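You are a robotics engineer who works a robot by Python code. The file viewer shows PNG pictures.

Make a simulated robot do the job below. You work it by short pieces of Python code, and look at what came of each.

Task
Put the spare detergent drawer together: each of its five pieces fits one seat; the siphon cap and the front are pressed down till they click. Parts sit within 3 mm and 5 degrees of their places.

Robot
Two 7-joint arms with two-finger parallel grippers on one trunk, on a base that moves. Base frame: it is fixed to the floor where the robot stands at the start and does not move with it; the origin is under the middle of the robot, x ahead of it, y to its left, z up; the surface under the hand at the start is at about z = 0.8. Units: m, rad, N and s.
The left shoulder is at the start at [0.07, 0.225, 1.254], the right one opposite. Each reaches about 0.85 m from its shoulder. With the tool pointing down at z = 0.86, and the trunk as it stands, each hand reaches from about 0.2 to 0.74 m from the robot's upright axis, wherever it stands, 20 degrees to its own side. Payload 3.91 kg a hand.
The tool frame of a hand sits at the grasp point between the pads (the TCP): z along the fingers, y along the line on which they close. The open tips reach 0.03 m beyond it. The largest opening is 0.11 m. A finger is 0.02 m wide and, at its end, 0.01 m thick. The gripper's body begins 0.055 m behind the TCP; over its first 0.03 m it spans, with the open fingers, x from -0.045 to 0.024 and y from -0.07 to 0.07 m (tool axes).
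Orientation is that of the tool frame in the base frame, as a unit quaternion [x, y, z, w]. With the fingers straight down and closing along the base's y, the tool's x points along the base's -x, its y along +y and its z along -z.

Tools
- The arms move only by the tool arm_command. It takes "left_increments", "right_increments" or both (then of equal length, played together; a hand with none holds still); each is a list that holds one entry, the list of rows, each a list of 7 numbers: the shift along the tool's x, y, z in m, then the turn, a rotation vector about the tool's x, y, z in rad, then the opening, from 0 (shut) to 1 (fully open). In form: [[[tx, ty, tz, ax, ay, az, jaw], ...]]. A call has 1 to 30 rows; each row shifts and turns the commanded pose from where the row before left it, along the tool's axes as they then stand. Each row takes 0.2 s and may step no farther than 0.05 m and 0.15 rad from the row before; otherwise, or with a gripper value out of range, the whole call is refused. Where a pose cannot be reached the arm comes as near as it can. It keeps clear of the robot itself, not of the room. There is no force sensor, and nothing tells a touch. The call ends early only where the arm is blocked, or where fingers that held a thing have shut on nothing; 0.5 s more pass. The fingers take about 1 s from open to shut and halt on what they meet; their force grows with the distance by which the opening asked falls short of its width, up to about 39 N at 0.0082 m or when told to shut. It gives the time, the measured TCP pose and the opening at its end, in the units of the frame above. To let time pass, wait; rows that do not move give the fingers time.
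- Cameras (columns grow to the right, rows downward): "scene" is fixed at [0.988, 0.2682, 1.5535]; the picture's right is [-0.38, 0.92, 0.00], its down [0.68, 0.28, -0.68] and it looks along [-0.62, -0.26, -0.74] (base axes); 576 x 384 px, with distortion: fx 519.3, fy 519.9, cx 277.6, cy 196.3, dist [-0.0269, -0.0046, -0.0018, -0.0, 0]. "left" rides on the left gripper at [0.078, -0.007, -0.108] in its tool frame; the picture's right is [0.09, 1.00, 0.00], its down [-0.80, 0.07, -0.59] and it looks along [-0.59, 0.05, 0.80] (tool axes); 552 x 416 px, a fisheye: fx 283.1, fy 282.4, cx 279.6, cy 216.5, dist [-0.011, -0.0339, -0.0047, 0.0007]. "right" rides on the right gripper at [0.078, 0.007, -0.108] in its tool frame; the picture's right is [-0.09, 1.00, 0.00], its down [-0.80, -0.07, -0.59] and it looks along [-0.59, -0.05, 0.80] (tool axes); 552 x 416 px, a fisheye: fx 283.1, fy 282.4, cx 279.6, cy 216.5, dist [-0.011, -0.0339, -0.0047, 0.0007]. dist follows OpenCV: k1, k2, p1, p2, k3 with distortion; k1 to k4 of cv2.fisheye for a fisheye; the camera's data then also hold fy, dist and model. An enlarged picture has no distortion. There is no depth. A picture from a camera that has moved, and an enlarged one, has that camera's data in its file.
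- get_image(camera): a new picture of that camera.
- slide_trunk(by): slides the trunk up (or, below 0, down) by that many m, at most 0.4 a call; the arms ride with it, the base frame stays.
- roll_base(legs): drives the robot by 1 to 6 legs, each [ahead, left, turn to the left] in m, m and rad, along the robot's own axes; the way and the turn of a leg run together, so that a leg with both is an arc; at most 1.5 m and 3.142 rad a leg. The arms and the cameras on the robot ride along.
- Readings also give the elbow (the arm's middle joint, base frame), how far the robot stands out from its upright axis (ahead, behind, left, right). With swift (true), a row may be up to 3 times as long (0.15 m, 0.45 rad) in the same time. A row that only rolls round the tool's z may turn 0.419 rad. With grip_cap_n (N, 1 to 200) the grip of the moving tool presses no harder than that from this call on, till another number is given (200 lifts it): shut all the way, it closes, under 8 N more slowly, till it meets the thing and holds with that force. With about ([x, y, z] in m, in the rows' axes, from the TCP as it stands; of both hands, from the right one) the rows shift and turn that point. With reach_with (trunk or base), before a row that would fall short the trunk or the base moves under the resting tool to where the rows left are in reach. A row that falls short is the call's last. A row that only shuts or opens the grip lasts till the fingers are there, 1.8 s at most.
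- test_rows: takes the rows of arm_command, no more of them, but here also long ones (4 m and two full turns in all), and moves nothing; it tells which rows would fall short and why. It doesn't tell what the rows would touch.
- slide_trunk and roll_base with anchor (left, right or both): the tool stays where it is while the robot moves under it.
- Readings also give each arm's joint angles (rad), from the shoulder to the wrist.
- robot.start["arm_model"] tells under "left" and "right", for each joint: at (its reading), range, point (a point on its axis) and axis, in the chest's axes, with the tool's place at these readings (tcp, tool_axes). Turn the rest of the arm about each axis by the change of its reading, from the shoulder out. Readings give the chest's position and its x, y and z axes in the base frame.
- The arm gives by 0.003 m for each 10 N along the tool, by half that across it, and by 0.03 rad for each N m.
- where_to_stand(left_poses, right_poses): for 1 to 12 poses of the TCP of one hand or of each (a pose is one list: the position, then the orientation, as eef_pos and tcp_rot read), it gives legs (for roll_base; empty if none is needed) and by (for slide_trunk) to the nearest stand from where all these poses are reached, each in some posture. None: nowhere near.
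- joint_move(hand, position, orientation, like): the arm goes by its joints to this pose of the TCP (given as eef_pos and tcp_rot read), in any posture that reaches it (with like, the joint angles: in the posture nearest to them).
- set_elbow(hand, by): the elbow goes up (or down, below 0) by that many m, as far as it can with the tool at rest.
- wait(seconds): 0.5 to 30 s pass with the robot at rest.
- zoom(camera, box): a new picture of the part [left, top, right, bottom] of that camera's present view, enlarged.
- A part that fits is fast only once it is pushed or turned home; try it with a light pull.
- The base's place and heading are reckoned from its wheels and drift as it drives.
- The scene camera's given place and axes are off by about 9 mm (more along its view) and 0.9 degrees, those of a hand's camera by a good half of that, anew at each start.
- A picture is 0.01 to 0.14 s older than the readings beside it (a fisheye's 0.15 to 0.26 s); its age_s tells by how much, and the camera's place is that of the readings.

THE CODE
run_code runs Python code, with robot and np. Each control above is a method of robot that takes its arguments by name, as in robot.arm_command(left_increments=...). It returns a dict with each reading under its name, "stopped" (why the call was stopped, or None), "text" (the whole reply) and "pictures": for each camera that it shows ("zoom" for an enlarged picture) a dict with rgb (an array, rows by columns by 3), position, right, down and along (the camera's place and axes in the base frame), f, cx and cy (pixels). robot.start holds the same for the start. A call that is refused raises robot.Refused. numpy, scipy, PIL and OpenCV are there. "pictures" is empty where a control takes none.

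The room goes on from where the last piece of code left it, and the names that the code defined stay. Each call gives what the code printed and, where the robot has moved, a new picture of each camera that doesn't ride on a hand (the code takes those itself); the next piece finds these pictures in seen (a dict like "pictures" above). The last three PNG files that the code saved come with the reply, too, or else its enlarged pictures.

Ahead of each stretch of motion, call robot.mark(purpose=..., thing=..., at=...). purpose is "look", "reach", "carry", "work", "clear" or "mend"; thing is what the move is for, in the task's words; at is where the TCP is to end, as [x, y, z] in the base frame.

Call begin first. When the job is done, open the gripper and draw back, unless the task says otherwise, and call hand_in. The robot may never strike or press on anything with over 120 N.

Request:
begin()

```text
The code runs in /workdir/runs/start0.
t: 0.0
left_eef_pos: [0.4879, 0.2773, 1.0864]
left_tcp_rot: [0.0, 1.0, 0.0, 0.0]
left_opening: 0.1101
left_joint angles: [2.204, 0.857, -2.108, 1.754, -1.463, 0.384, 2.379]
left_elbow: [0.245, 0.4405, 1.3689]
right_eef_pos: [0.4524, -0.1367, 1.087]
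right_tcp_rot: [0.001, 1.0, 0.0, 0.0]
right_opening: 0.1098
right_joint angles: [2.066, 0.625, -1.855, 1.885, -1.461, 0.379, 2.796]
right_elbow: [0.2986, -0.3863, 1.3698]
trunk travel left (down, up): [-0.749, 0.191]
robot x, y, heading: [0.001, -0.0003, -0.001]
stands out: [0.541, 0.265, 0.52, 0.455]
chest position: [0.0048, 0.0006, 1.2534]
chest axes: [[1.0, 0.0, -0.0042], [0.0, 1.0, -0.0006], [0.0042, 0.0006, 1.0]]
at 0 s; pictures: scene
```

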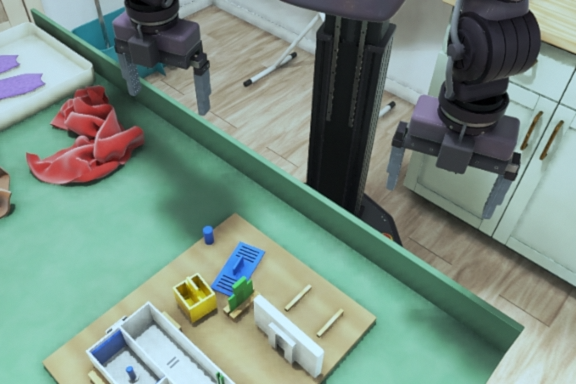

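```python
from PIL import Image
import json
print(robot.start.keys())
print(robot.start['text'])
def sv(p,name,s=1):
    im=Image.fromarray(np.asarray(p['rgb']).astype(np.uint8))
    if s!=1: im=im.resize((im.width*s,im.height*s),Image.LANCZOS)
    im.save(name)
L0=robot.get_image(camera='left')['pictures']['left']
R0=robot.get_image(camera='right')['pictures']['right']
Z0=robot.zoom(camera='scene',box=[40,180,380,384])['pictures']['zoom']
sv(L0,'l.png',2);sv(R0,'r.png',2);sv(Z0,'z.png')
for p in (L0,R0,Z0): print({k:(v if k!='rgb' else v.shape) for k,v in p.items()})
```

```text
dict_keys(['stopped', 'text', 't', 'left_eef_pos', 'left_tcp_rot', 'left_opening', 'left_joint angles', 'left_elbow', 'right_eef_pos', 'right_tcp_rot', 'right_opening', 'right_joint angles', 'right_elbow', 'trunk travel left (down, up)', 'robot x, y, heading', 'stands out', 'chest position', 'chest axes', 'pictures', 'arm_model'])
t: 0.0
left_eef_pos: [0.4879, 0.2773, 1.0864]
left_tcp_rot: [0.0, 1.0, 0.0, 0.0]
left_opening: 0.1101
left_joint angles: [2.204, 0.857, -2.108, 1.754, -1.463, 0.384, 2.379]
left_elbow: [0.245, 0.4405, 1.3689]
right_eef_pos: [0.4524, -0.1367, 1.087]
right_tcp_rot: [0.001, 1.0, 0.0, 0.0]
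right_opening: 0.1098
right_joint angles: [2.066, 0.625, -1.855, 1.885, -1.461, 0.379, 2.796]
right_elbow: [0.2986, -0.3863, 1.3698]
trunk travel left (down, up): [-0.749, 0.191]
robot x, y, heading: [0.001, -0.0003, -0.001]
stands out: [0.541, 0.265, 0.52, 0.455]
chest position: [0.0048, 0.0006, 1.2534]
chest axes: [[1.0, 0.0, -0.0042], [0.0, 1.0, -0.0006], [0.0042, 0.0006, 1.0]]
{'position': array([0.4111, 0.2694, 1.1963]), 'right': array([-8.720e-02,  9.962e-01,  5.000e-04]), 'down': array([0.801 , 0.0698, 0.5945]), 'along': array([ 0.5922,  0.0522, -0.804 ]), 'f': 283.1, 'cx': 279.6, 'cy': 216.5, 'fy': 282.4, 'dist': array([-0.011 , -0.0339, -0.0047,  0.0007]), 'model': 'fisheye', 'age_s': 0.232, 'rgb': (416, 552, 3)}
{'position': array([ 0.374 , -0.1298,  1.196 ]), 'right': array([ 8.840e-02,  9.961e-01, -4.000e-04]), 'down': array([ 0.8012, -0.0709,  0.5941]), 'along': array([ 0.5917, -0.0527, -0.8044]), 'f': 283.1, 'cx': 279.6, 'cy': 216.5, 'fy': 282.4, 'dist': array([-0.011 , -0.0339, -0.0047,  0.0007]), 'model': 'fisheye', 'age_s': 0.217, 'rgb': (416, 552, 3)}
{'position': array([0.988 , 0.2682, 1.5535]), 'right': array([-0.3838,  0.9234,  0.    ]), 'down': array([ 0.6809,  0.283 , -0.6755]), 'along': array([-0.6238, -0.2592, -0.7373]), 'f': 871.4, 'cx': 403.1, 'cy': 46.2, 'age_s': 0.11, 'rgb': (384, 576, 3)}
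at 0 s; pictures: l.png, r.png, z.png
```

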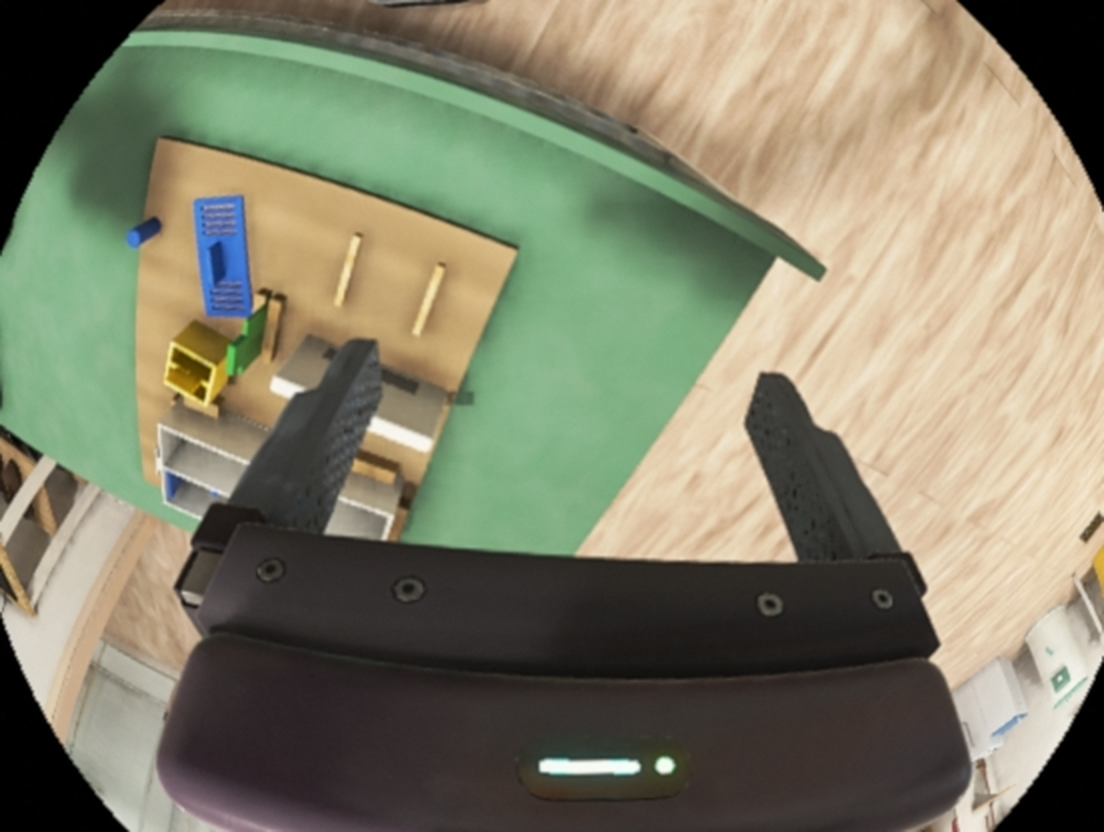

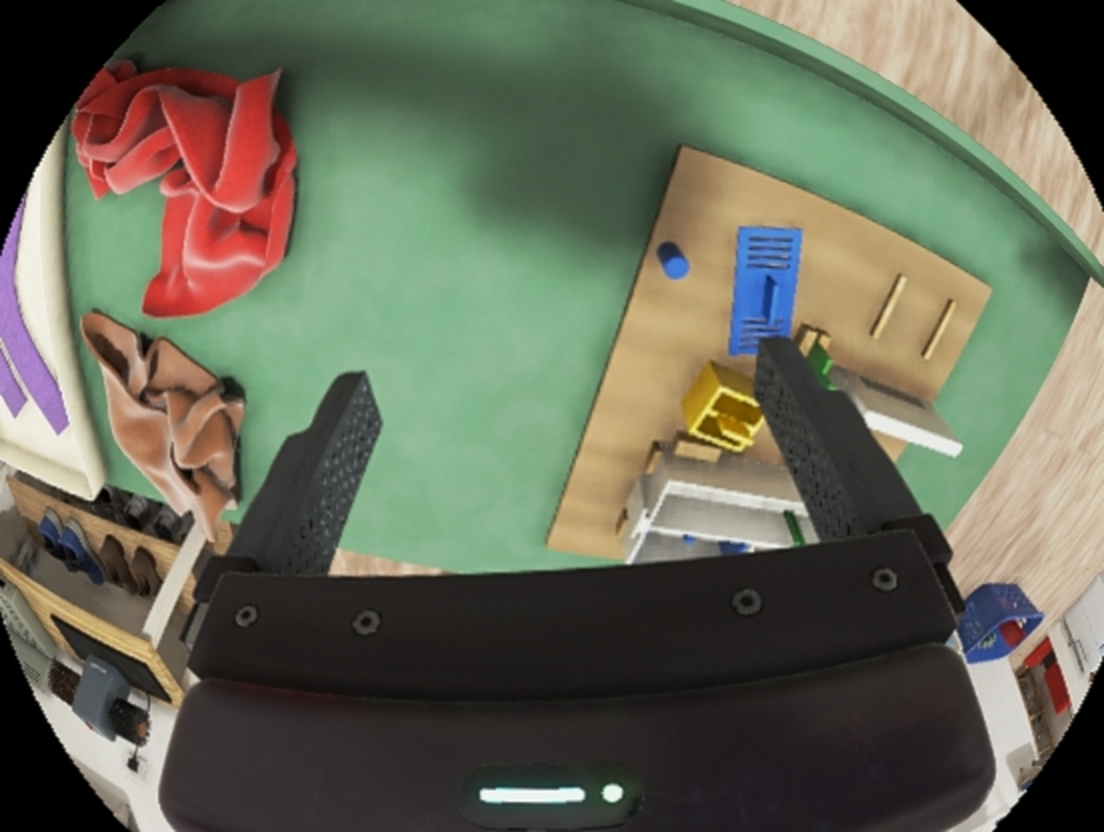

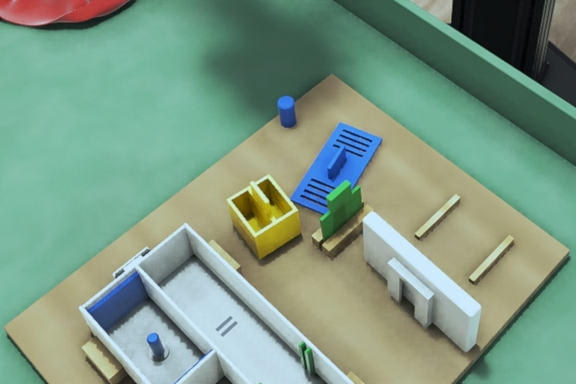

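```python
def zm(cam,box,name=None,s=2):
    p=robot.zoom(camera=cam,box=box)['pictures']['zoom']
    if name: sv(p,name,s)
    return p
Za=zm('scene',[70,284,220,384],'a.png')
Zb=zm('scene',[160,220,310,320],'b.png')
Zc=zm('scene',[200,284,350,384],'c.png')
print(robot.start['arm_model'])
```

```text
{'left': {'at': [2.20522, 0.85713, -2.10801, 1.75336, -1.46346, 0.38362, 2.37819], 'range': [[-1.15192, 2.96706], [-0.40143, 2.56563], [-2.56563, 2.56563], [0.03491, 2.51327], [-1.46608, 1.46608], [-2.00713, 2.00713], [-3.00197, 3.00197]], 'point': [[0.0647, 0.1543, 0.0006], [0.0647, 0.2243, 0.0006], [0.112, 0.2923, 0.0357], [0.2389, 0.4398, 0.1173], [0.4567, 0.2559, 0.0979], [0.4775, 0.2754, 0.0286], [0.4779, 0.2754, -0.0264]], 'axis': [[0.0, -1.0, -0.0006], [-0.5961, -0.0004, 0.8029], [-0.5255, -0.7558, -0.3906], [0.2015, 0.3355, -0.9203], [-0.6669, -0.6411, -0.3797], [-0.6917, 0.7222, -0.0046], [-0.0074, -0.0007, 1.0]], 'slides': [False, False, False, False, False, False, False], 'tcp': [0.4789, 0.2755, -0.1614], 'tool_axes': [[-1.0, -0.0003, -0.0074], [-0.0003, 1.0, 0.0007], [0.0074, 0.0007, -1.0]]}, 'right': {'at': [2.06577, 0.6243, -1.85511, 1.88478, -1.46171, 0.37909, 2.79514], 'range': [[-1.15192, 2.96706], [-0.40143, 2.56563], [-2.56563, 2.56563], [0.03491, 2.51327], [-1.46608, 1.46608], [-2.00713, 2.00713], [-3.00197, 3.00197]], 'point': [[0.0647, -0.1557, 0.0004], [0.0647, -0.2257, 0.0003], [0.1288, -0.2783, 0.0353], [0.291, -0.3855, 0.1172], [0.4156, -0.1293, 0.0968], [0.4422, -0.1387, 0.0273], [0.4426, -0.1387, -0.0277]], 'axis': [[0.0, -1.0, -0.0006], [0.4787, 0.0005, -0.878], [0.7124, -0.5847, 0.3881], [-0.3156, 0.2271, 0.9213], [0.8711, -0.3156, 0.3762], [0.3396, 0.9406, 0.0027], [0.0071, 0.0003, -1.0]], 'slides': [False, False, False, False, False, False,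 False], 'tcp': [0.4436, -0.1386, -0.1627], 'tool_axes': [[-1.0, 0.0001, -0.0071], [0.0001, 1.0, 0.0003], [0.0071, 0.0003, -1.0]]}}
at 0 s; pictures: a.png, b.png, c.png
```

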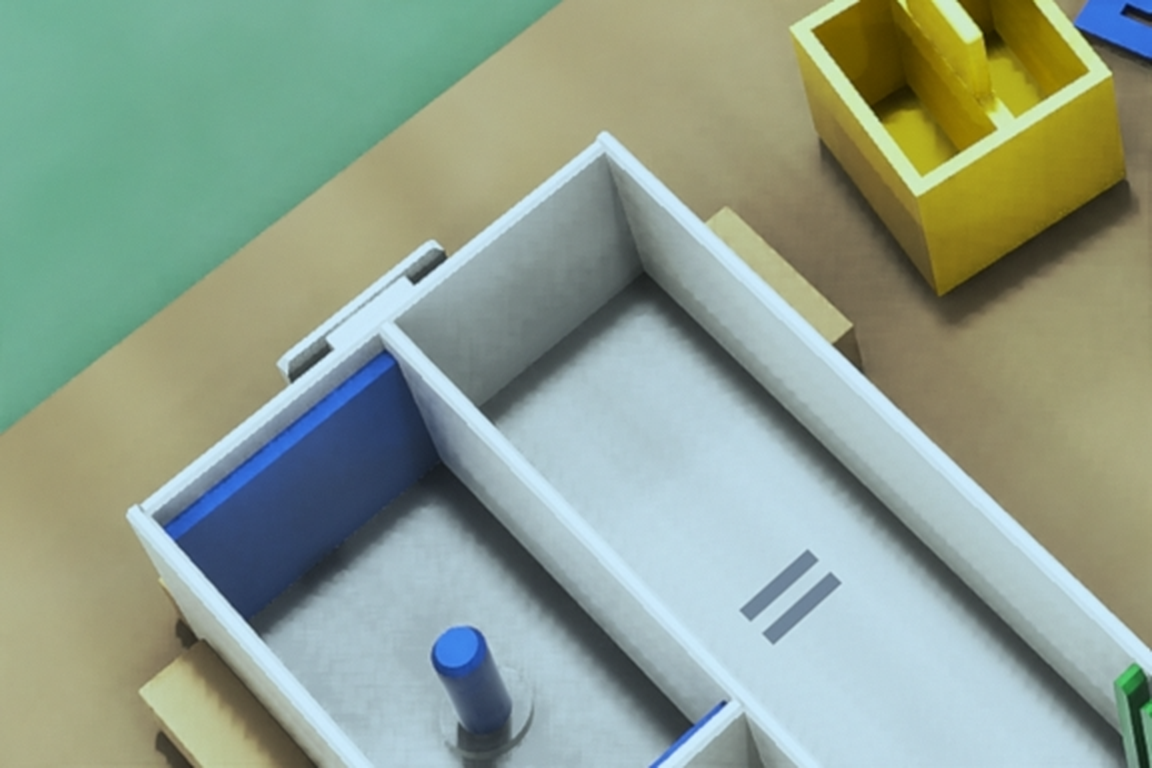

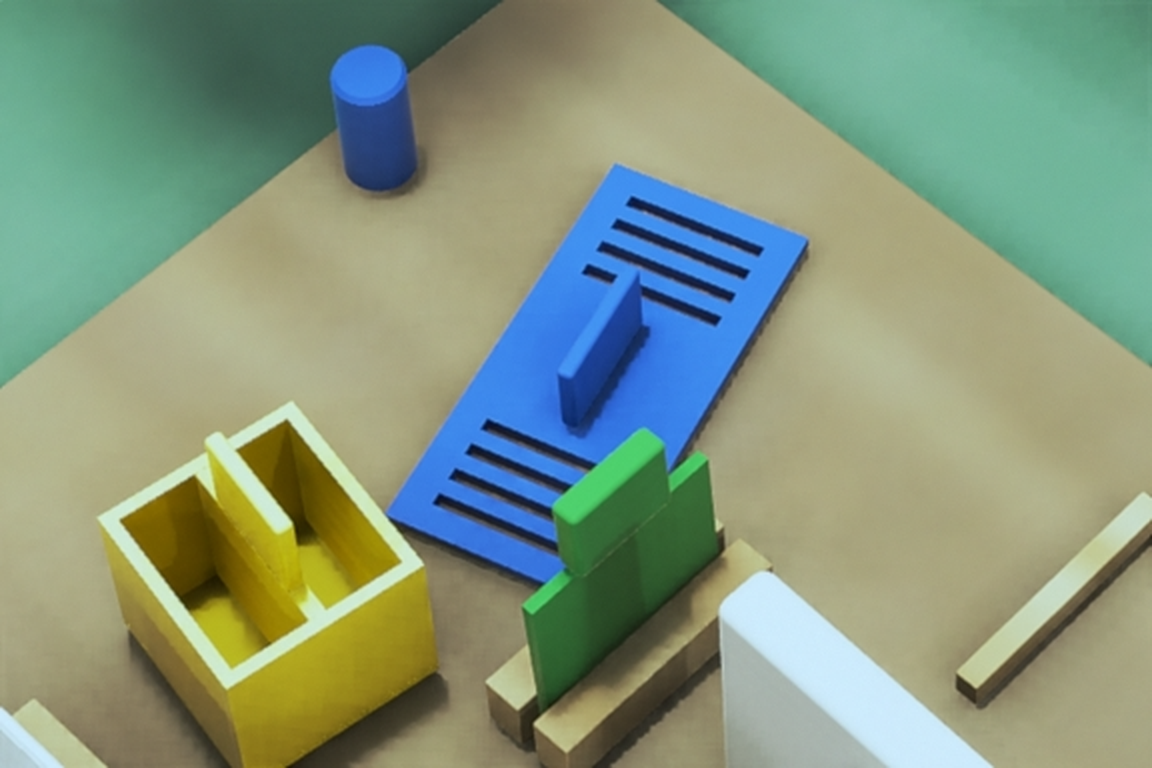

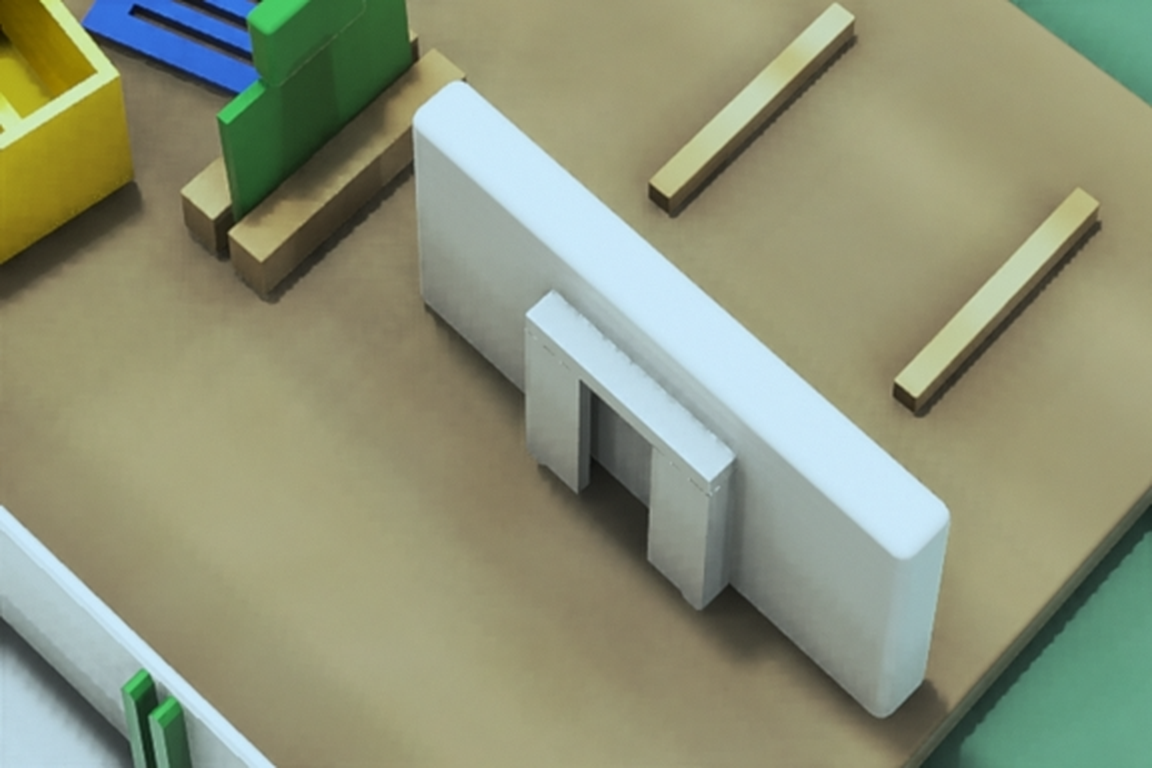

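```python
La=zm('left',[50,60,190,165],'a.png')
Lb=zm('left',[60,140,240,275],'b.png')
Ra=zm('right',[270,165,430,285],'c.png')
for p in (La,Lb,Ra): print({k:(v if k!='rgb' else v.shape) for k,v in p.items()})
```

```text
{'position': array([0.4111, 0.2694, 1.1963]), 'right': array([-8.720e-02,  9.962e-01,  5.000e-04]), 'down': array([0.801 , 0.0698, 0.5945]), 'along': array([ 0.5922,  0.0522, -0.804 ]), 'f': 511.5, 'cx': 721.9, 'cy': 571.5, 'age_s': 0.232, 'rgb': (552, 552, 3)}
{'position': array([0.4111, 0.2694, 1.1963]), 'right': array([-8.720e-02,  9.962e-01,  5.000e-04]), 'down': array([0.801 , 0.0698, 0.5945]), 'along': array([ 0.5922,  0.0522, -0.804 ]), 'f': 599.2, 'cx': 636.2, 'cy': 303.5, 'age_s': 0.232, 'rgb': (552, 552, 3)}
{'position': array([ 0.374 , -0.1298,  1.196 ]), 'right': array([ 8.840e-02,  9.961e-01, -4.000e-04]), 'down': array([ 0.8012, -0.0709,  0.5941]), 'along': array([ 0.5917, -0.0527, -0.8044]), 'f': 860.0, 'cx': 29.5, 'cy': 245.2, 'age_s': 0.217, 'rgb': (552, 552, 3)}
at 0 s; pictures: a.png, b.png, c.png
```

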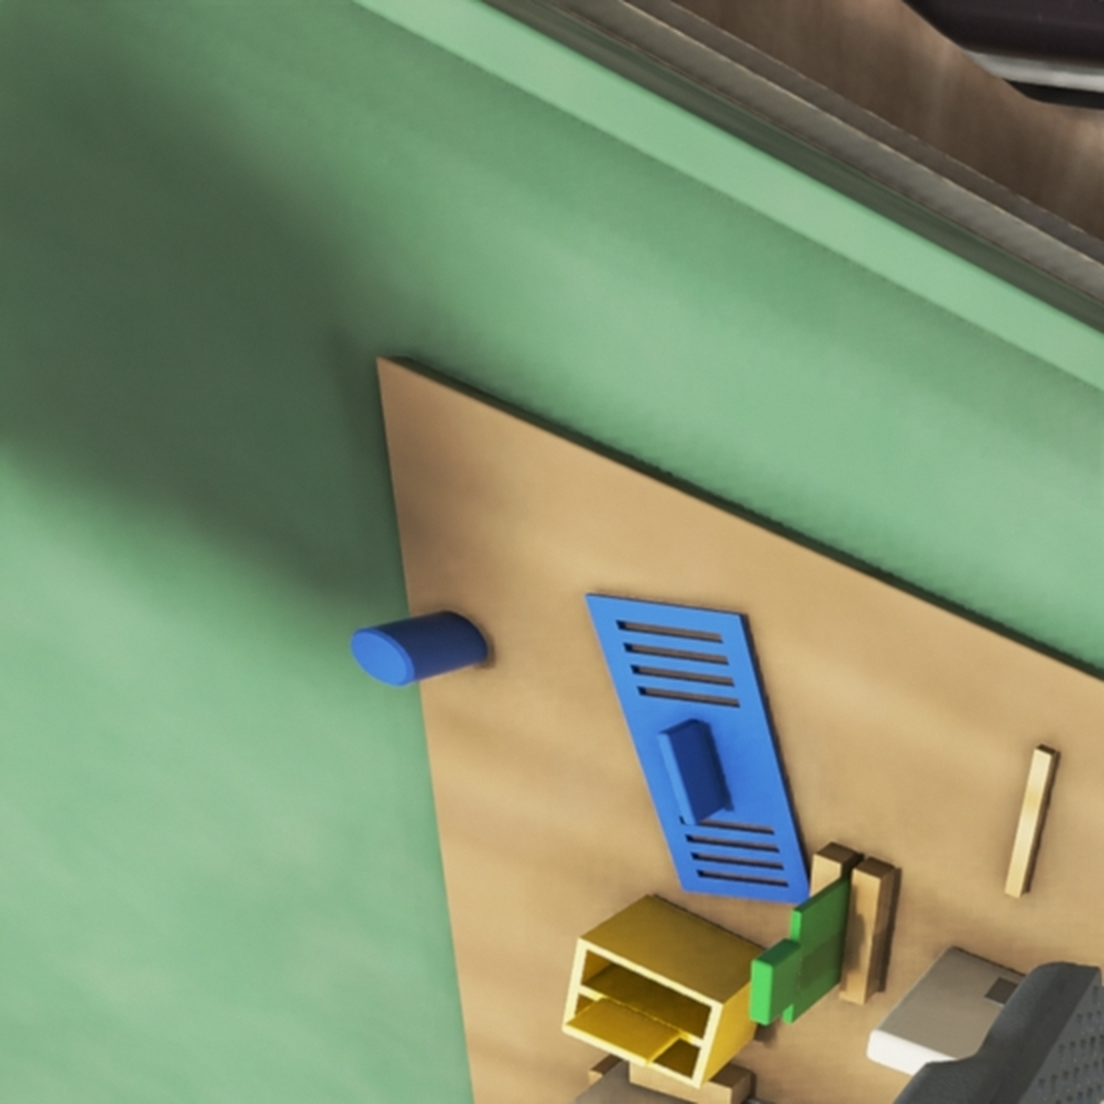

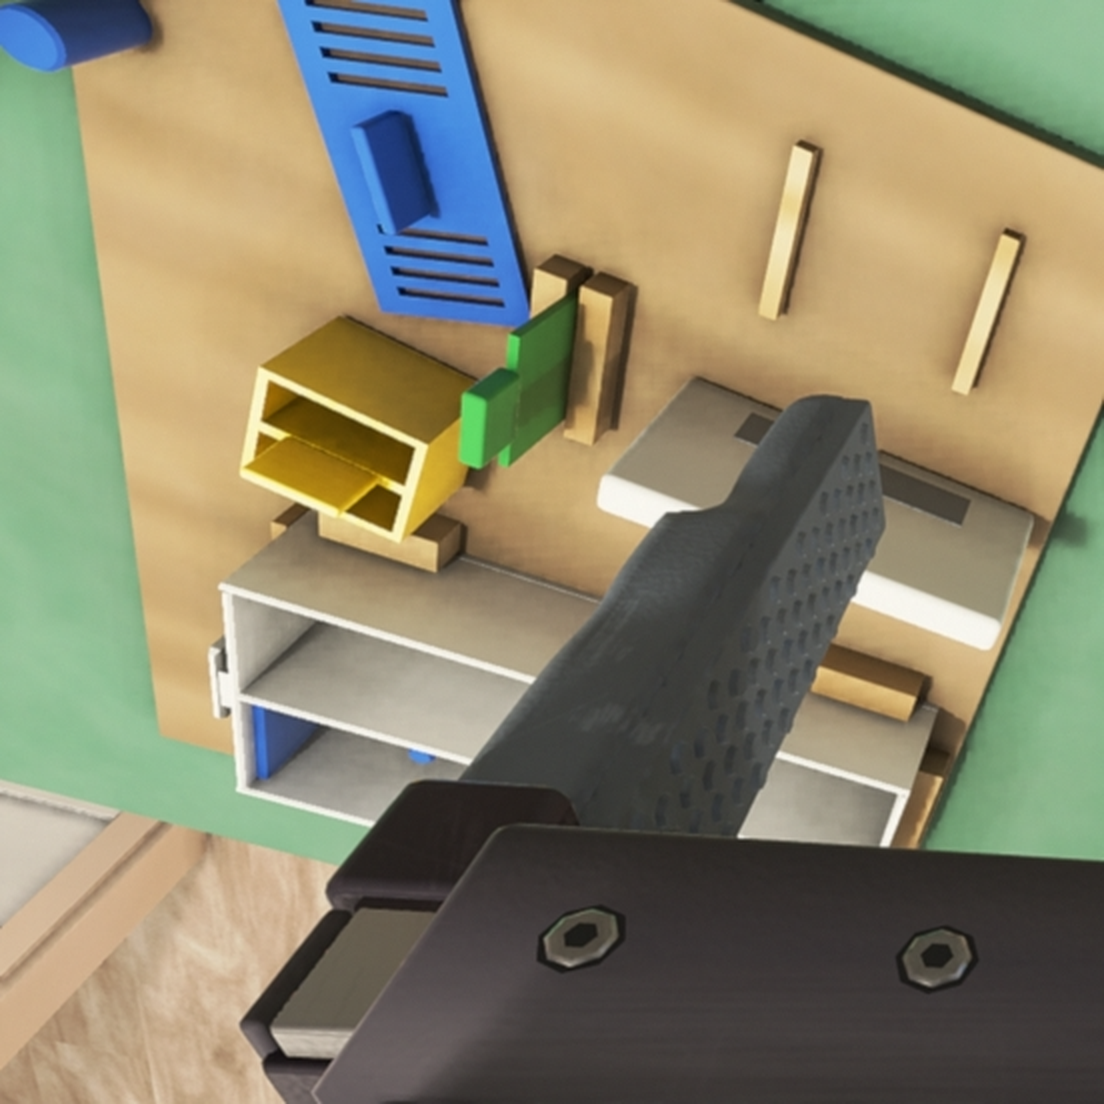

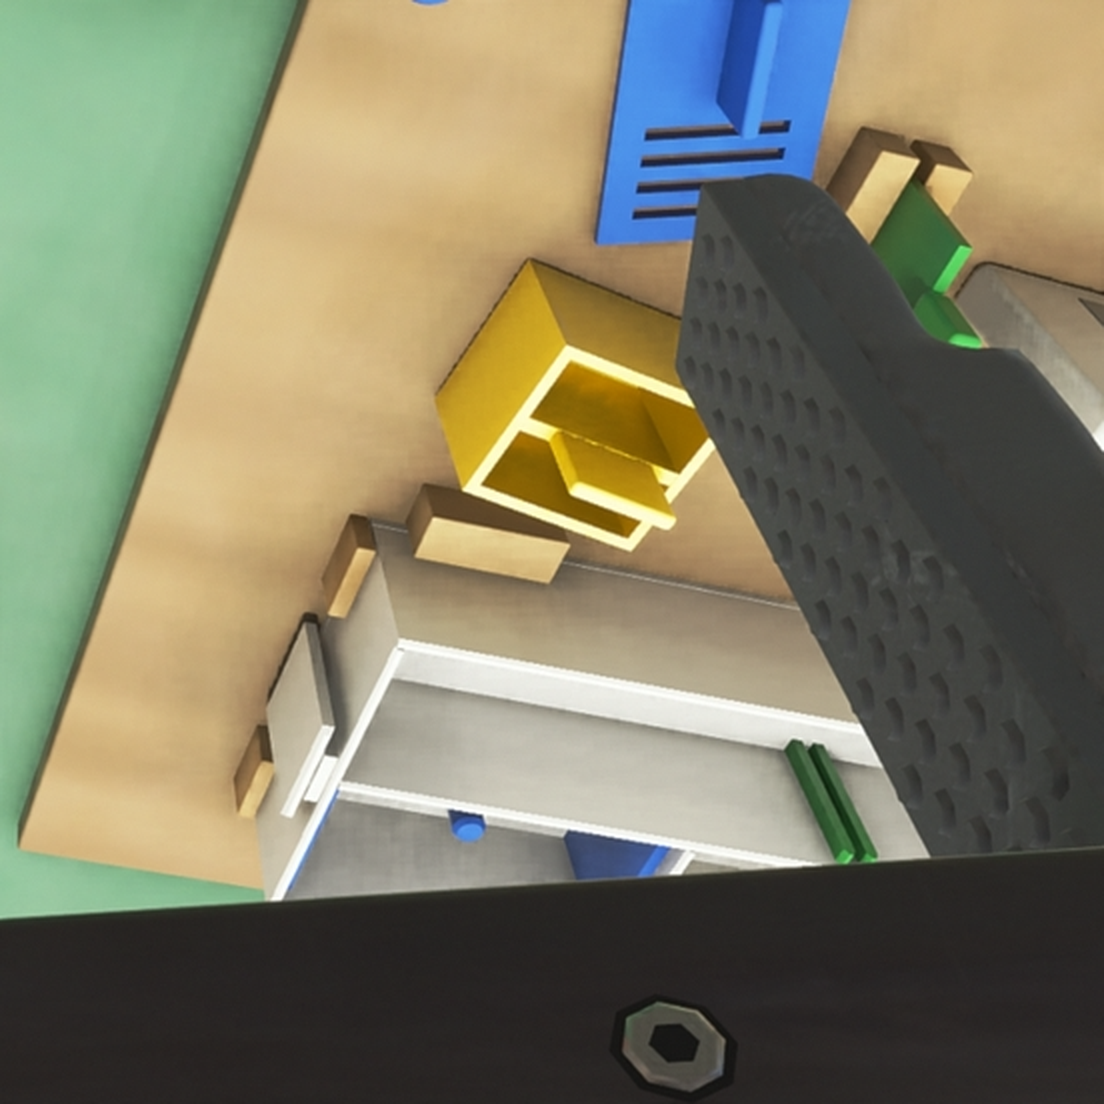

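```python
import cv2
from scipy.spatial.transform import Rotation as Rot, Slerp
from scipy.optimize import least_squares
np.set_printoptions(precision=4,suppress=True,linewidth=160)
def camR(p):
    M=np.stack([p['right'],p['down'],p['along']],1); u,s,vt=np.linalg.svd(M); return u@vt
def rayc(p,uv,s=2):
    u=(uv[0]+.5)/s-.5; v=(uv[1]+.5)/s-.5
    if p.get('model')=='fisheye':
        K=np.array([[p['f'],0,p['cx']],[0,p['fy'],p['cy']],[0,0,1]])
        x,y=cv2.fisheye.undistortPoints(np.array([[[u,v]]],float),K,np.array(p['dist'],float))[0,0]
    else:
        x=(u-p['cx'])/p['f']; y=(v-p['cy'])/p.get('fy',p['f'])
    d=np.array([x,y,1.]); return d/np.linalg.norm(d)
def ray(p,uv,s=2): return np.array(p['position']),camR(p)@rayc(p,uv,s)
def tri(*obs):
    A=np.zeros((3,3));b=np.zeros(3);rs=[ray(*o) for o in obs]
    for o,d in rs:
        M=np.eye(3)-np.outer(d,d);A+=M;b+=M@o
    X=np.linalg.solve(A,b)
    return X,np.array([1000*np.linalg.norm(np.cross(X-o,d)) for o,d in rs])
def onz(p,uv,z,s=2):
    o,d=ray(p,uv,s); return o+d*(z-o[2])/d[2]
print('dr near-right corner',tri((Za,(603,133)),(Lb,(221,586)),(Ra,(399,641))))
print('dr far-right corner',tri((Za,(128,513)),(Lb,(238,792))))
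print('post',tri((Za,(459,648)),(Lb,(420,755)),(Ra,(469,828))))
print('cup',tri((Zb,(292,402)),(Lb,(261,367)),(Ra,(567,346))))
print('cup',tri((Zb,(99,518)),(Lb,(241,472)),(Ra,(463,488))))
print('cup',tri((Zb,(228,688)),(Lb,(399,541)),(Ra,(631,549))))
print('cup',tri((Zb,(423,564)),(Lb,(427,445))))
print('cap top',tri((Zb,(369,73)),(La,(382,657)),(R0,(676,267))))
print('grate',tri((Zb,(616,164)),(La,(586,595)),(R0,(739,227))))
print('grate',tri((Zb,(808,240)),(La,(741,615)),(R0,(802,229))))
print('grate',tri((Zb,(387,515)),(La,(683,890)),(Ra,(597,244))))
print('div',tri((Zb,(608,472)),(Lb,(472,431))))
print('front',tri((Zc,(440,103)),(Lb,(603,490))),tri((Zc,(926,536)),(Lb,(996,636))))
```

```text
dr near-right corner (array([ 0.6794, -0.0707,  0.8609]), array([3.8935, 1.5926, 3.3224]))
dr far-right corner (array([ 0.785 , -0.1108,  0.8599]), array([2.8774, 2.8774]))
post (array([ 0.7753, -0.0452,  0.8413]), array([4.5325, 0.9691, 4.781 ]))
cup (array([ 0.5982, -0.0312,  0.8515]), array([2.3602, 1.7445, 2.3317]))
cup (array([ 0.6383, -0.0538,  0.851 ]), array([2.9879, 1.5927, 2.7375]))
cup (array([ 0.6621, -0.0103,  0.8508]), array([2.8297, 1.0898, 3.1785]))
cup (array([0.6234, 0.0111, 0.8517]), array([0.9946, 0.9946]))
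cap top (array([ 0.5069, -0.0637,  0.841 ]), array([1.6715, 3.0625, 2.2557]))
grate (array([ 0.4886, -0.0118,  0.812 ]), array([0.865 , 3.2281, 2.9607]))
grate (array([0.4903, 0.0381, 0.8112]), array([0.5896, 3.3231, 3.5296]))
grate (array([ 0.5941, -0.0153,  0.8127]), array([1.959 , 1.7467, 2.8677]))
div (array([0.6024, 0.0443, 0.8758]), array([0.8235, 0.8235]))
front (array([0.6183, 0.0811, 0.8785]), array([0.1817, 0.1817])) (array([0.6663, 0.1988, 0.877 ]), array([0.6036, 0.6036]))
at 0 s; pictures: none, as the robot has not moved
```

```python
Zd=zm('scene',[270,140,570,340],'a.png')
Lc=zm('left',[150,0,430,160],'b.png')
S0=robot.start['pictures']['scene']
print({k:(v if k!='rgb' else v.shape) for k,v in S0.items()})
print('lip end',tri((S0,(522,327),1),(L0,(826,268))))
print('board corner',tri((S0,(236,214),1),(L0,(159,139)),(R0,(681,147))))
print('board corner',tri((S0,(376,318),1),(L0,(518,248)),(R0,(991,289))))
print('board corner',tri((S0,(44,361),1),(Lb,(161,735)),(Ra,(21,846))))
print('drawer back near', onz(Lb,(909,790),0.86))
for x in (0.6,0.7,0.8,0.85):
    print(robot.where_to_stand(right_poses=[[0.5,-0.06,0.84,0,1,0,0],[x,0.07,0.87,0,1,0,0],[x,0.07,0.96,0,1,0,0]])['text'])
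```

```text
{'position': array([0.988 , 0.2682, 1.5535]), 'right': array([-0.3838,  0.9234,  0.    ]), 'down': array([ 0.6809,  0.283 , -0.6755]), 'along': array([-0.6238, -0.2592, -0.7373]), 'f': 519.3, 'cx': 277.6, 'cy': 196.3, 'fy': 519.9, 'dist': array([-0.0269, -0.0046, -0.0018, -0.    ,  0.    ]), 'model': 'radial', 'age_s': 0.11, 'rgb': (384, 576, 3)}
lip end (array([0.5053, 0.4559, 0.8618]), array([0.2326, 0.2326]))
board corner (array([ 0.4295, -0.0509,  0.8063]), array([1.7766, 3.4457, 2.6272]))
board corner (array([0.5357, 0.2529, 0.8038]), array([2.2725, 2.9291, 4.2815]))
board corner (array([ 0.8048, -0.183 ,  0.8105]), array([4.7871, 2.4544, 3.3716]))
drawer back near [0.7601 0.1565 0.86  ]
legs: [[0.075, 0.15, 0.0]]
by: 0.0
legs: [[0.075, 0.15, 0.0], [0.0, 0.0, 0.262]]
by: -0.1
legs: [[0.075, 0.15, 0.0], [0.0, 0.0, 1.047]]
by: 0.0
legs: [[0.075, 0.15, 0.0], [0.0, 0.0, 1.047]]
by: -0.1
at 0 s; pictures: scene, a.png, b.png
```

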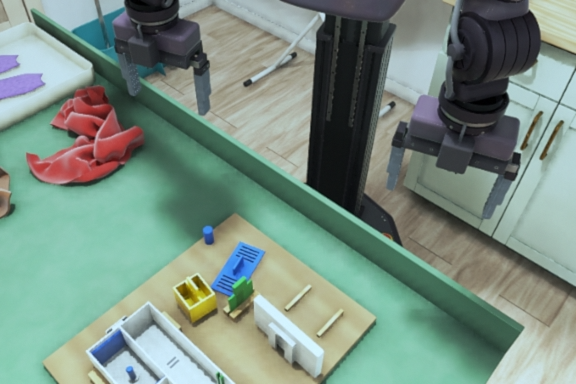

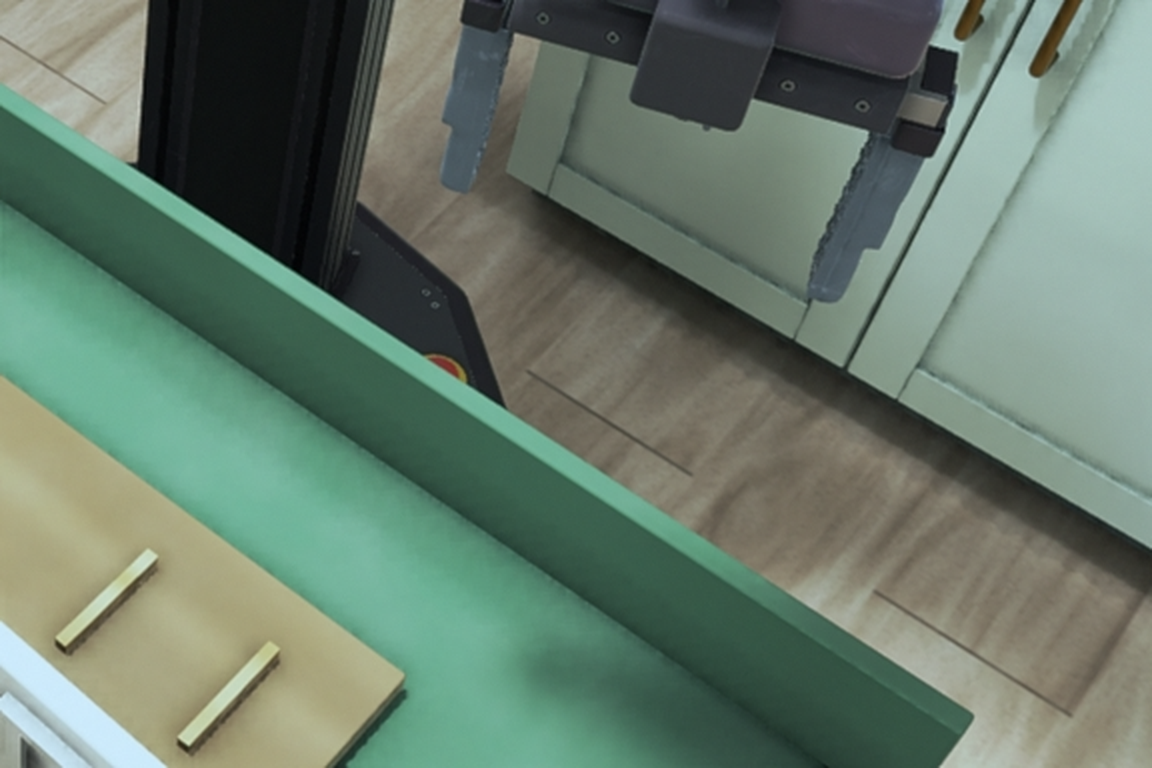

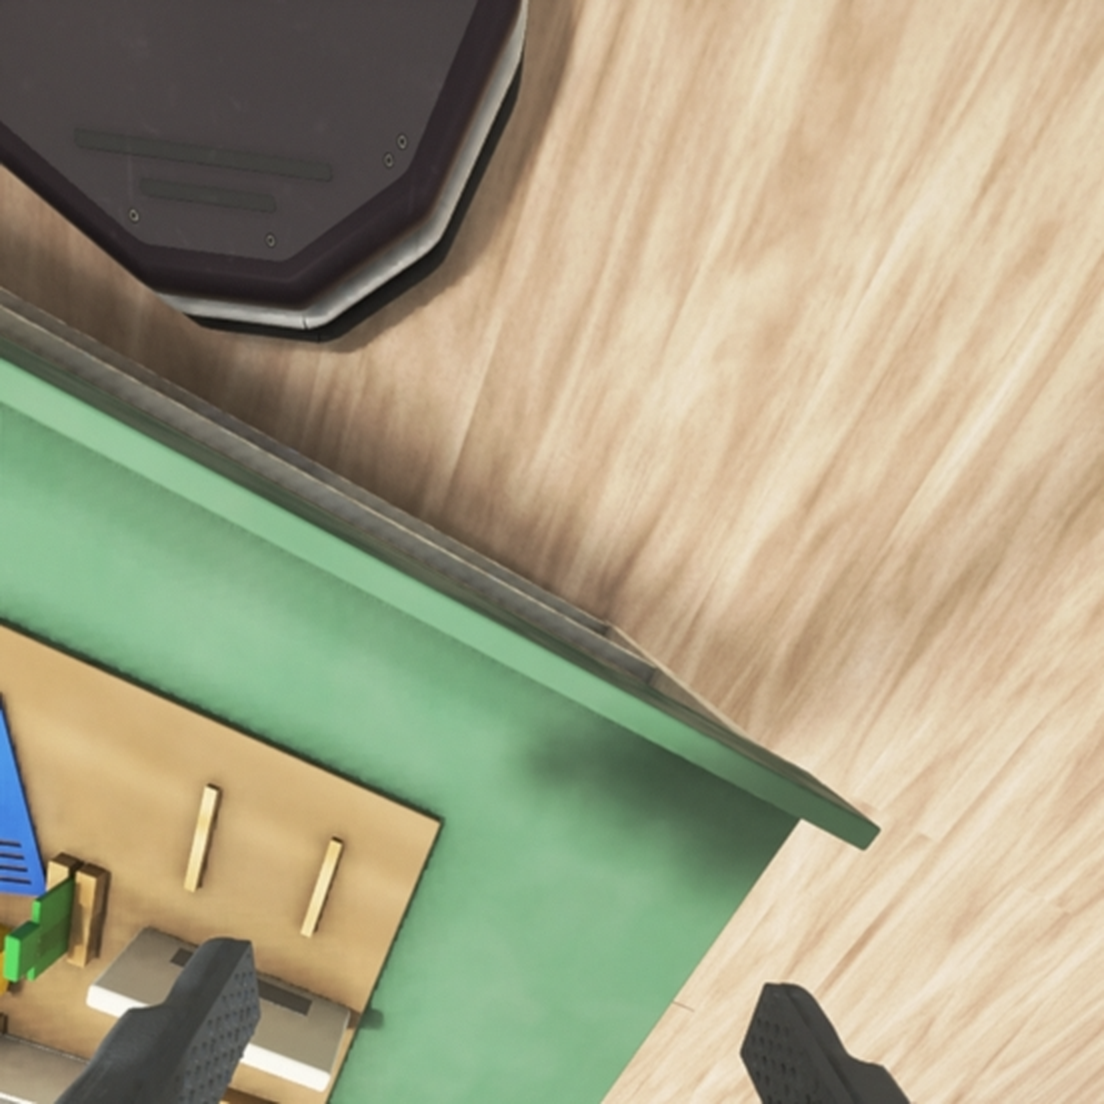

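```python
Rc=zm('right',[130,0,420,130],'a.png')
for z in (0.05,0.15,0.25):
    print(z,[ (onz(Lc,uv,z)[:2].round(3).tolist(), round(float(np.linalg.norm(onz(Lc,uv,z)[:2])),3)) for uv in [(0,160),(190,320),(315,332),(440,255),(522,60)]])
for z in (0.0,0.1,0.2): print('shelf',z,onz(Lc,(0,287),z),onz(Lc,(607,622),z))
print('lip',onz(Lc,(0,357),0.86),onz(Lc,(880,828),0.86))
AM=robot.start['arm_model']
def fk(hand,q):
    m=AM[hand];R=np.eye(3);t=np.zeros(3);pts=[]
    for i in range(7):
        a=np.array(m['axis'][i]);a=a/np.linalg.norm(a);p=np.array(m['point'][i])
        pts.append(R@p+t)
        Ri=Rot.from_rotvec(a*(q[i]-m['at'][i])).as_matrix()
        t=t+R@(p-Ri@p);R=R@Ri
    return R@np.array(m['tcp'])+t, R@np.array(m['tool_axes']).T,pts
def Rdown(yaw): return Rot.from_euler('z',yaw,degrees=True).as_matrix()@np.diag([-1.,1,-1])
def ik(hand,p,R,q0):
    lo,hi=np.array(AM[hand]['range']).T
    def f(q):
        a,B,_=fk(hand,q)
        mar=np.minimum(q-lo,hi-q)
        return np.r_[(a-p)*10,Rot.from_matrix(B@R.T).as_rotvec()*3,0.01*(q-q0),0.05*np.maximum(0,0.3-mar)]
    r=least_squares(f,np.clip(q0,lo+1e-3,hi-1e-3),bounds=(lo,hi),max_nfev=60)
    return r.x,np.linalg.norm(r.fun[:3])/10,np.linalg.norm(r.fun[3:6])/3
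q0=np.array(AM['right']['at'])
for d in (0.3,0.45,0.55,0.6,0.65):
  for dz in (-0.4,-0.3):
    for yaw in (-110,-20,70):
        p=np.array([0.065,-0.225,0])+np.array([d*np.cos(-.35),d*np.sin(-.35),dz])
        q,e,er=ik('right',p,Rdown(yaw),q0)
        print(d,dz,yaw,q.round(2),round(e,4),round(er,3))
```

```text
0.05 [([0.151, -0.261], 0.302), ([0.252, -0.086], 0.266), ([0.249, 0.053], 0.255), ([0.178, 0.19], 0.261), ([0.042, 0.264], 0.268)]
0.15 [([0.174, -0.215], 0.276), ([0.266, -0.055], 0.271), ([0.263, 0.072], 0.273), ([0.198, 0.197], 0.28), ([0.074, 0.265], 0.275)]
0.25 [([0.197, -0.168], 0.259), ([0.28, -0.024], 0.281), ([0.278, 0.09], 0.292), ([0.219, 0.204], 0.299), ([0.107, 0.265], 0.286)]
shelf 0.0 [ 0.2368 -0.314   0.    ] [0.5006 0.4374 0.    ]
shelf 0.1 [ 0.2514 -0.2652  0.1   ] [0.4932 0.4234 0.1   ]
shelf 0.2 [ 0.266  -0.2164  0.2   ] [0.4857 0.4093 0.2   ]
lip [0.3789 0.1002 0.86  ] [0.5063 0.4579 0.86  ]
0.3 -0.4 -110 [-0.18 -0.18  0.45  2.1  -0.28 -1.87  1.71] 0.0 0.0
0.3 -0.4 -20 [ 1.72  1.26 -2.25  2.04 -1.06 -0.19  2.63] 0.0 0.0
0.3 -0.4 70 [ 1.73  1.25 -2.27  2.04 -1.06 -0.19  1.06] 0.0 0.0
0.3 -0.3 -110 [-0.2  -0.07  0.34  2.3  -0.   -2.01  1.57] 0.0237 0.089
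0.3 -0.3 -20 [ 2.1   1.35 -2.3   2.19 -1.34 -0.02  2.72] 0.0 0.0
0.3 -0.3 70 [ 2.11  1.35 -2.3   2.19 -1.34 -0.02  1.15] 0.0 0.0
0.45 -0.4 -110 [ 0.33 -0.01  0.57  1.52 -0.68 -1.87  2.03] 0.0 0.0
0.45 -0.4 -20 [ 1.68  0.95 -2.21  1.46 -1.03  0.12  2.44] 0.0 0.0
0.45 -0.4 70 [ 1.72  0.93 -2.28  1.46 -0.99  0.15  0.9 ] 0.0 0.0
0.45 -0.3 -110 [ 1.3   0.46  0.06  0.03 -1.47 -1.53  2.91] 0.0965 0.203
0.45 -0.3 -20 [ 1.97  1.   -2.28  1.58 -1.21  0.21  2.47] 0.0 0.0
0.45 -0.3 70 [ 1.98  0.99 -2.29  1.59 -1.2   0.22  0.9 ] 0.0 0.0
0.55 -0.4 -110 [ 0.8   0.39  0.25  0.68 -1.29 -1.49  2.75] 0.0001 0.0
0.55 -0.4 -20 [ 1.57  0.63 -2.27  0.86 -1.01  0.44  2.27] 0.0 0.0
0.55 -0.4 70 [ 1.58  0.62 -2.31  0.87 -0.98  0.46  0.73] 0.0 0.0
0.55 -0.3 -110 [ 1.41  0.46 -0.51  0.03 -1.47 -0.99  2.96] 0.0267 0.056
0.55 -0.3 -20 [ 1.81  0.7  -2.28  1.   -1.19  0.45  2.25] 0.0 0.0
0.55 -0.3 70 [ 1.82  0.69 -2.3   1.01 -1.18  0.46  0.69] 0.0 0.0
0.6 -0.4 -110 [ 1.08  0.43 -0.06  0.24 -0.88 -1.25  2.41] 0.0 0.0
0.6 -0.4 -20 [ 1.39  0.33 -2.57  0.27 -0.89  0.9   2.29] 0.0009 0.003
0.6 -0.4 70 [ 1.39  0.33 -2.57  0.27 -0.89  0.9   0.72] 0.001 0.003
0.6 -0.3 -110 [ 1.28  0.47 -0.1   0.19 -1.3  -1.33  2.79] 0.0 0.0
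0.6 -0.3 -20 [ 1.63  0.41 -2.43  0.44 -1.2   0.77  2.07] 0.0001 0.0
0.6 -0.3 70 [ 1.65  0.42 -2.45  0.47 -1.18  0.78  0.53] 0.0001 0.0
0.65 -0.4 -110 [ 1.16  0.32  0.13  0.12 -0.   -1.28  1.57] 0.0162 0.032
0.65 -0.4 -20 [ 1.37  0.33 -2.57  0.21 -0.81  0.89  2.33] 0.0295 0.082
0.65 -0.4 70 [ 1.37  0.33 -2.57  0.21 -0.81  0.89  0.76] 0.0295 0.082
0.65 -0.3 -110 [ 1.26  0.36  0.09  0.22 -0.2  -1.5   1.75] 0.0002 0.0
0.65 -0.3 -20 [ 1.57  0.35 -2.57  0.29 -1.06  0.91  2.15] 0.0224 0.07
0.65 -0.3 70 [ 1.57  0.35 -2.57  0.29 -1.06  0.91  0.58] 0.0224 0.07
at 0 s; pictures: a.png
```

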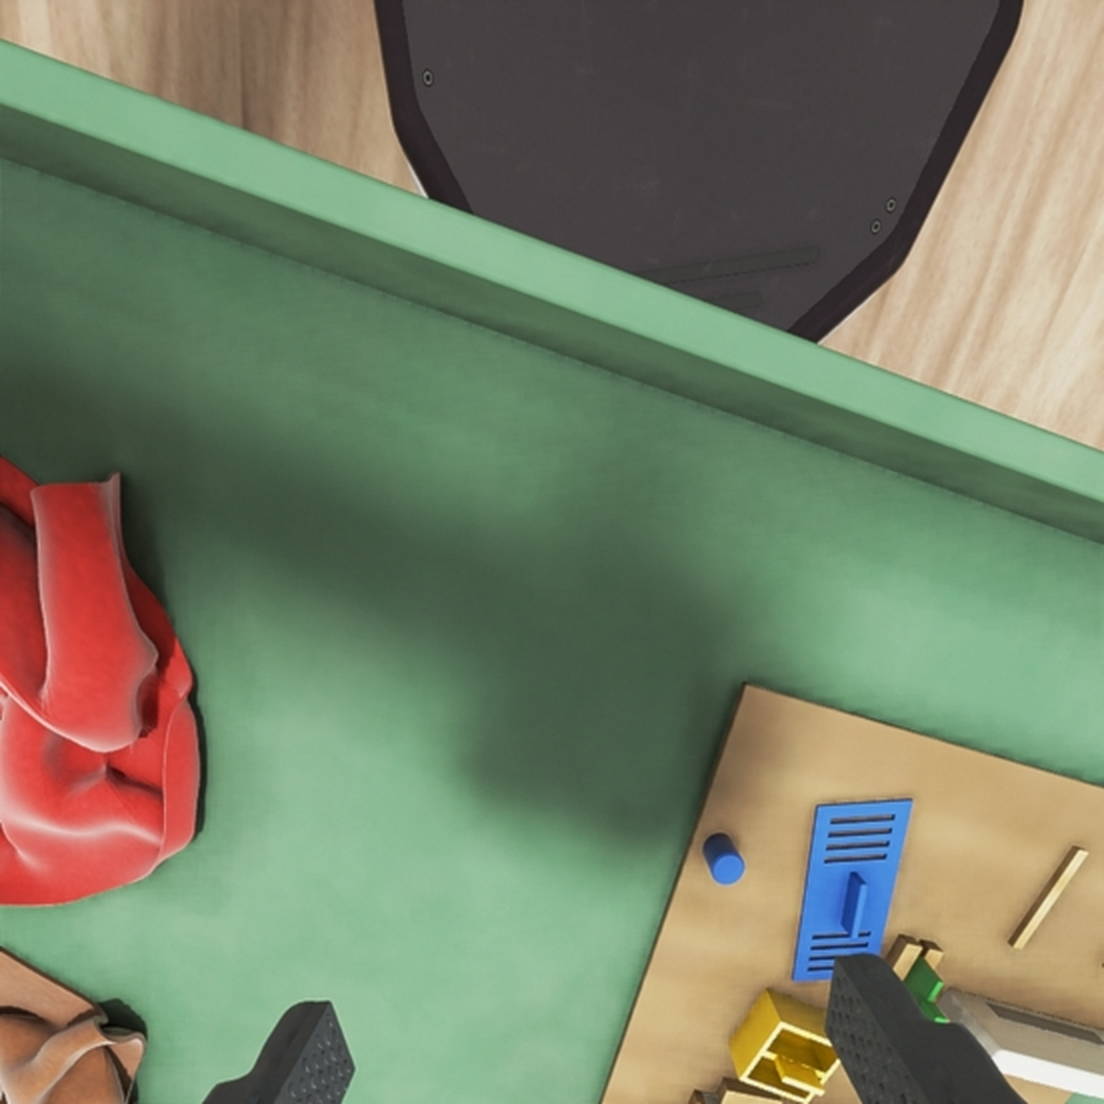

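```python
robot.mark(purpose='reach',thing='green divider of the detergent drawer',at=[0.605,0.384,1.087])
st=robot.roll_base(legs=[[0.135,0.334,0],[0,0,0.4]])
print(st['text'])
R1=robot.get_image(camera='right');print(R1['text']);R1=R1['pictures']['right'];sv(R1,'a.png',2)
```

```text
t: 3.8
left_eef_pos: [0.4757, 0.7758, 1.0878]
left_tcp_rot: [-0.201, 0.98, 0.0, 0.0]
left_opening: 0.1101
left_joint angles: [2.204, 0.857, -2.108, 1.752, -1.464, 0.386, 2.377]
left_elbow: [0.1855, 0.8308, 1.3685]
right_eef_pos: [0.6055, 0.3809, 1.0873]
right_tcp_rot: [-0.201, 0.98, 0.0, -0.001]
right_opening: 0.1098
right_joint angles: [2.065, 0.623, -1.855, 1.883, -1.463, 0.379, 2.796]
right_elbow: [0.5615, 0.0937, 1.3685]
trunk travel left (down, up): [-0.749, 0.191]
robot x, y, heading: [0.137, 0.3299, 0.402]
stands out: [0.541, 0.265, 0.519, 0.455]
chest position: [0.1405, 0.3314, 1.2529]
chest axes: [[0.9192, 0.3938, -0.0042], [-0.3938, 0.9192, 0.0002], [0.004, 0.0015, 1.0]]
taken
at 4 s; pictures: scene, a.png
```

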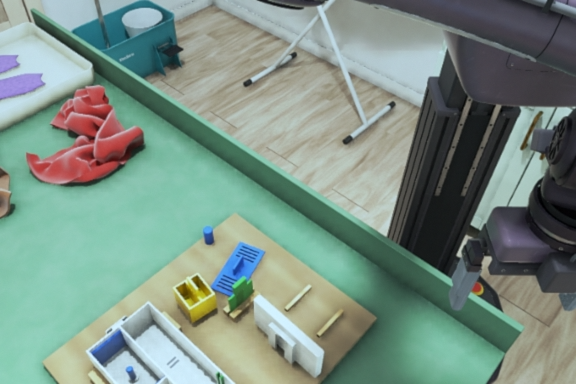

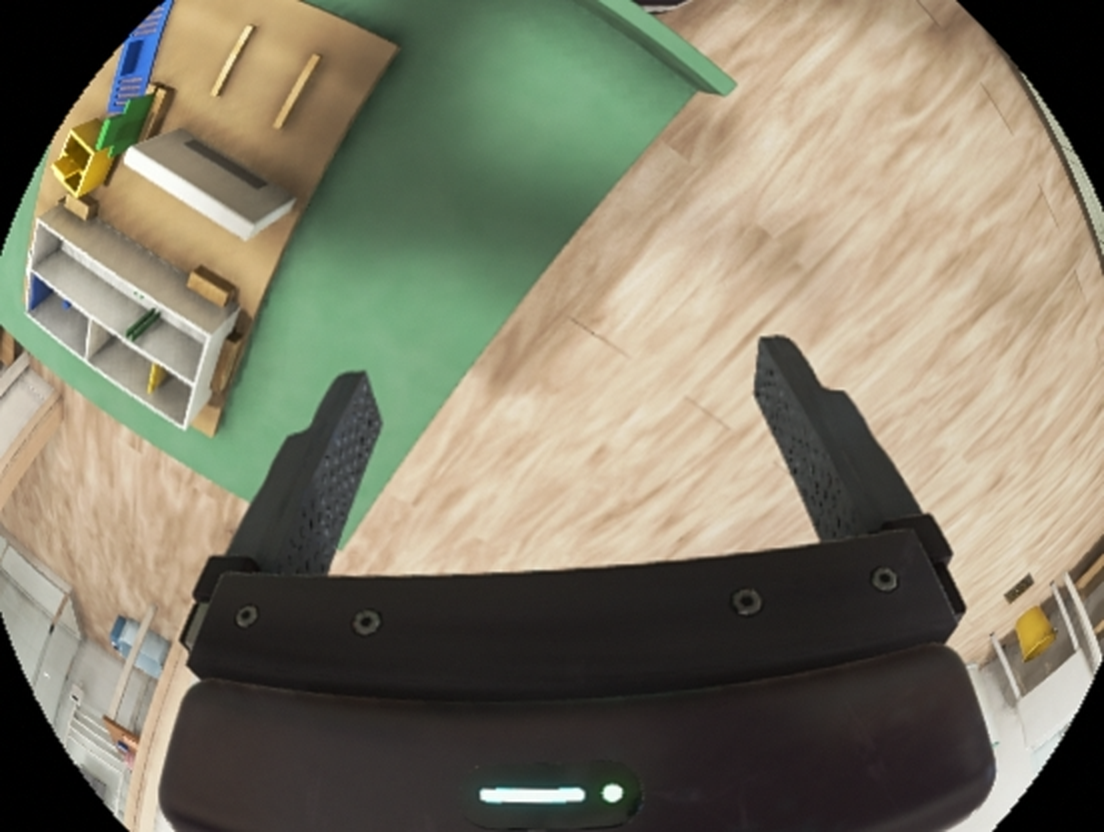

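```python
print(repr(st['right_tcp_rot']),repr(st['right_eef_pos']))
print([repr(float(x)) for x in R1['along']],[repr(float(x)) for x in R1['position']])
R1a=zm('right',[10,95,135,220],'a.png')
R1b=zm('right',[20,0,160,125],'b.png')
S1=zm('scene',[426,210,576,320],'c.png')
def pose(s=None,hand='right'):
    s=s or st
    return np.array(s[hand+'_eef_pos'],float),Rot.from_quat(s[hand+'_tcp_rot']).as_matrix()
def rows_from(p,R,poses):
    rows=[]
    for p2,R2,j in poses:
        rows.append([*map(float,R.T@(p2-p)),*map(float,Rot.from_matrix(R.T@R2).as_rotvec()),float(j)]);p,R=p2,R2
    return rows
p,R=pose()
pl=[([0.6,0.045,1.03],-20),([0.6,0.045,0.88],-20),([0.76,0.07,0.96],-20),([0.76,0.07,0.89],-20),([0.507,-0.064,0.95],-20),([0.507,-0.064,0.85],-20),([0.775,-0.045,0.95],-20),([0.775,-0.045,0.855],-20),([0.54,0.01,0.84],-2),([0.775,-0.045,0.95],70),([0.775,-0.045,0.87],70),([0.63,-0.02,0.88],61),([0.83,0.1,0.96],70),([0.83,0.1,0.88],70),([0.64,0.14,0.88],68),([0.72,-0.11,0.97],160),([0.72,-0.11,0.88],160)]
print(robot.test_rows(right_increments=[rows_from(p,R,[(np.array(a),Rdown(y),1) for a,y in pl])])['text'])
```

```text
[-0.201, 0.98, 0.0, -0.001] [0.6055, 0.3809, 1.0873]
['0.5634', '0.1845', '-0.8053'] ['0.5308', '0.3573', '1.1952']
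right hand would fall short: row 1, 2 (row 1: joint 3, 5 at its end (1 is at the shoulder); short by 0.121 m and 0.262 rad; another posture of the arm reaches the last pose; with reach_with the robot looks for a place from which the rows are in reach)
at 4 s; pictures: scene, a.png, b.png, c.png
```

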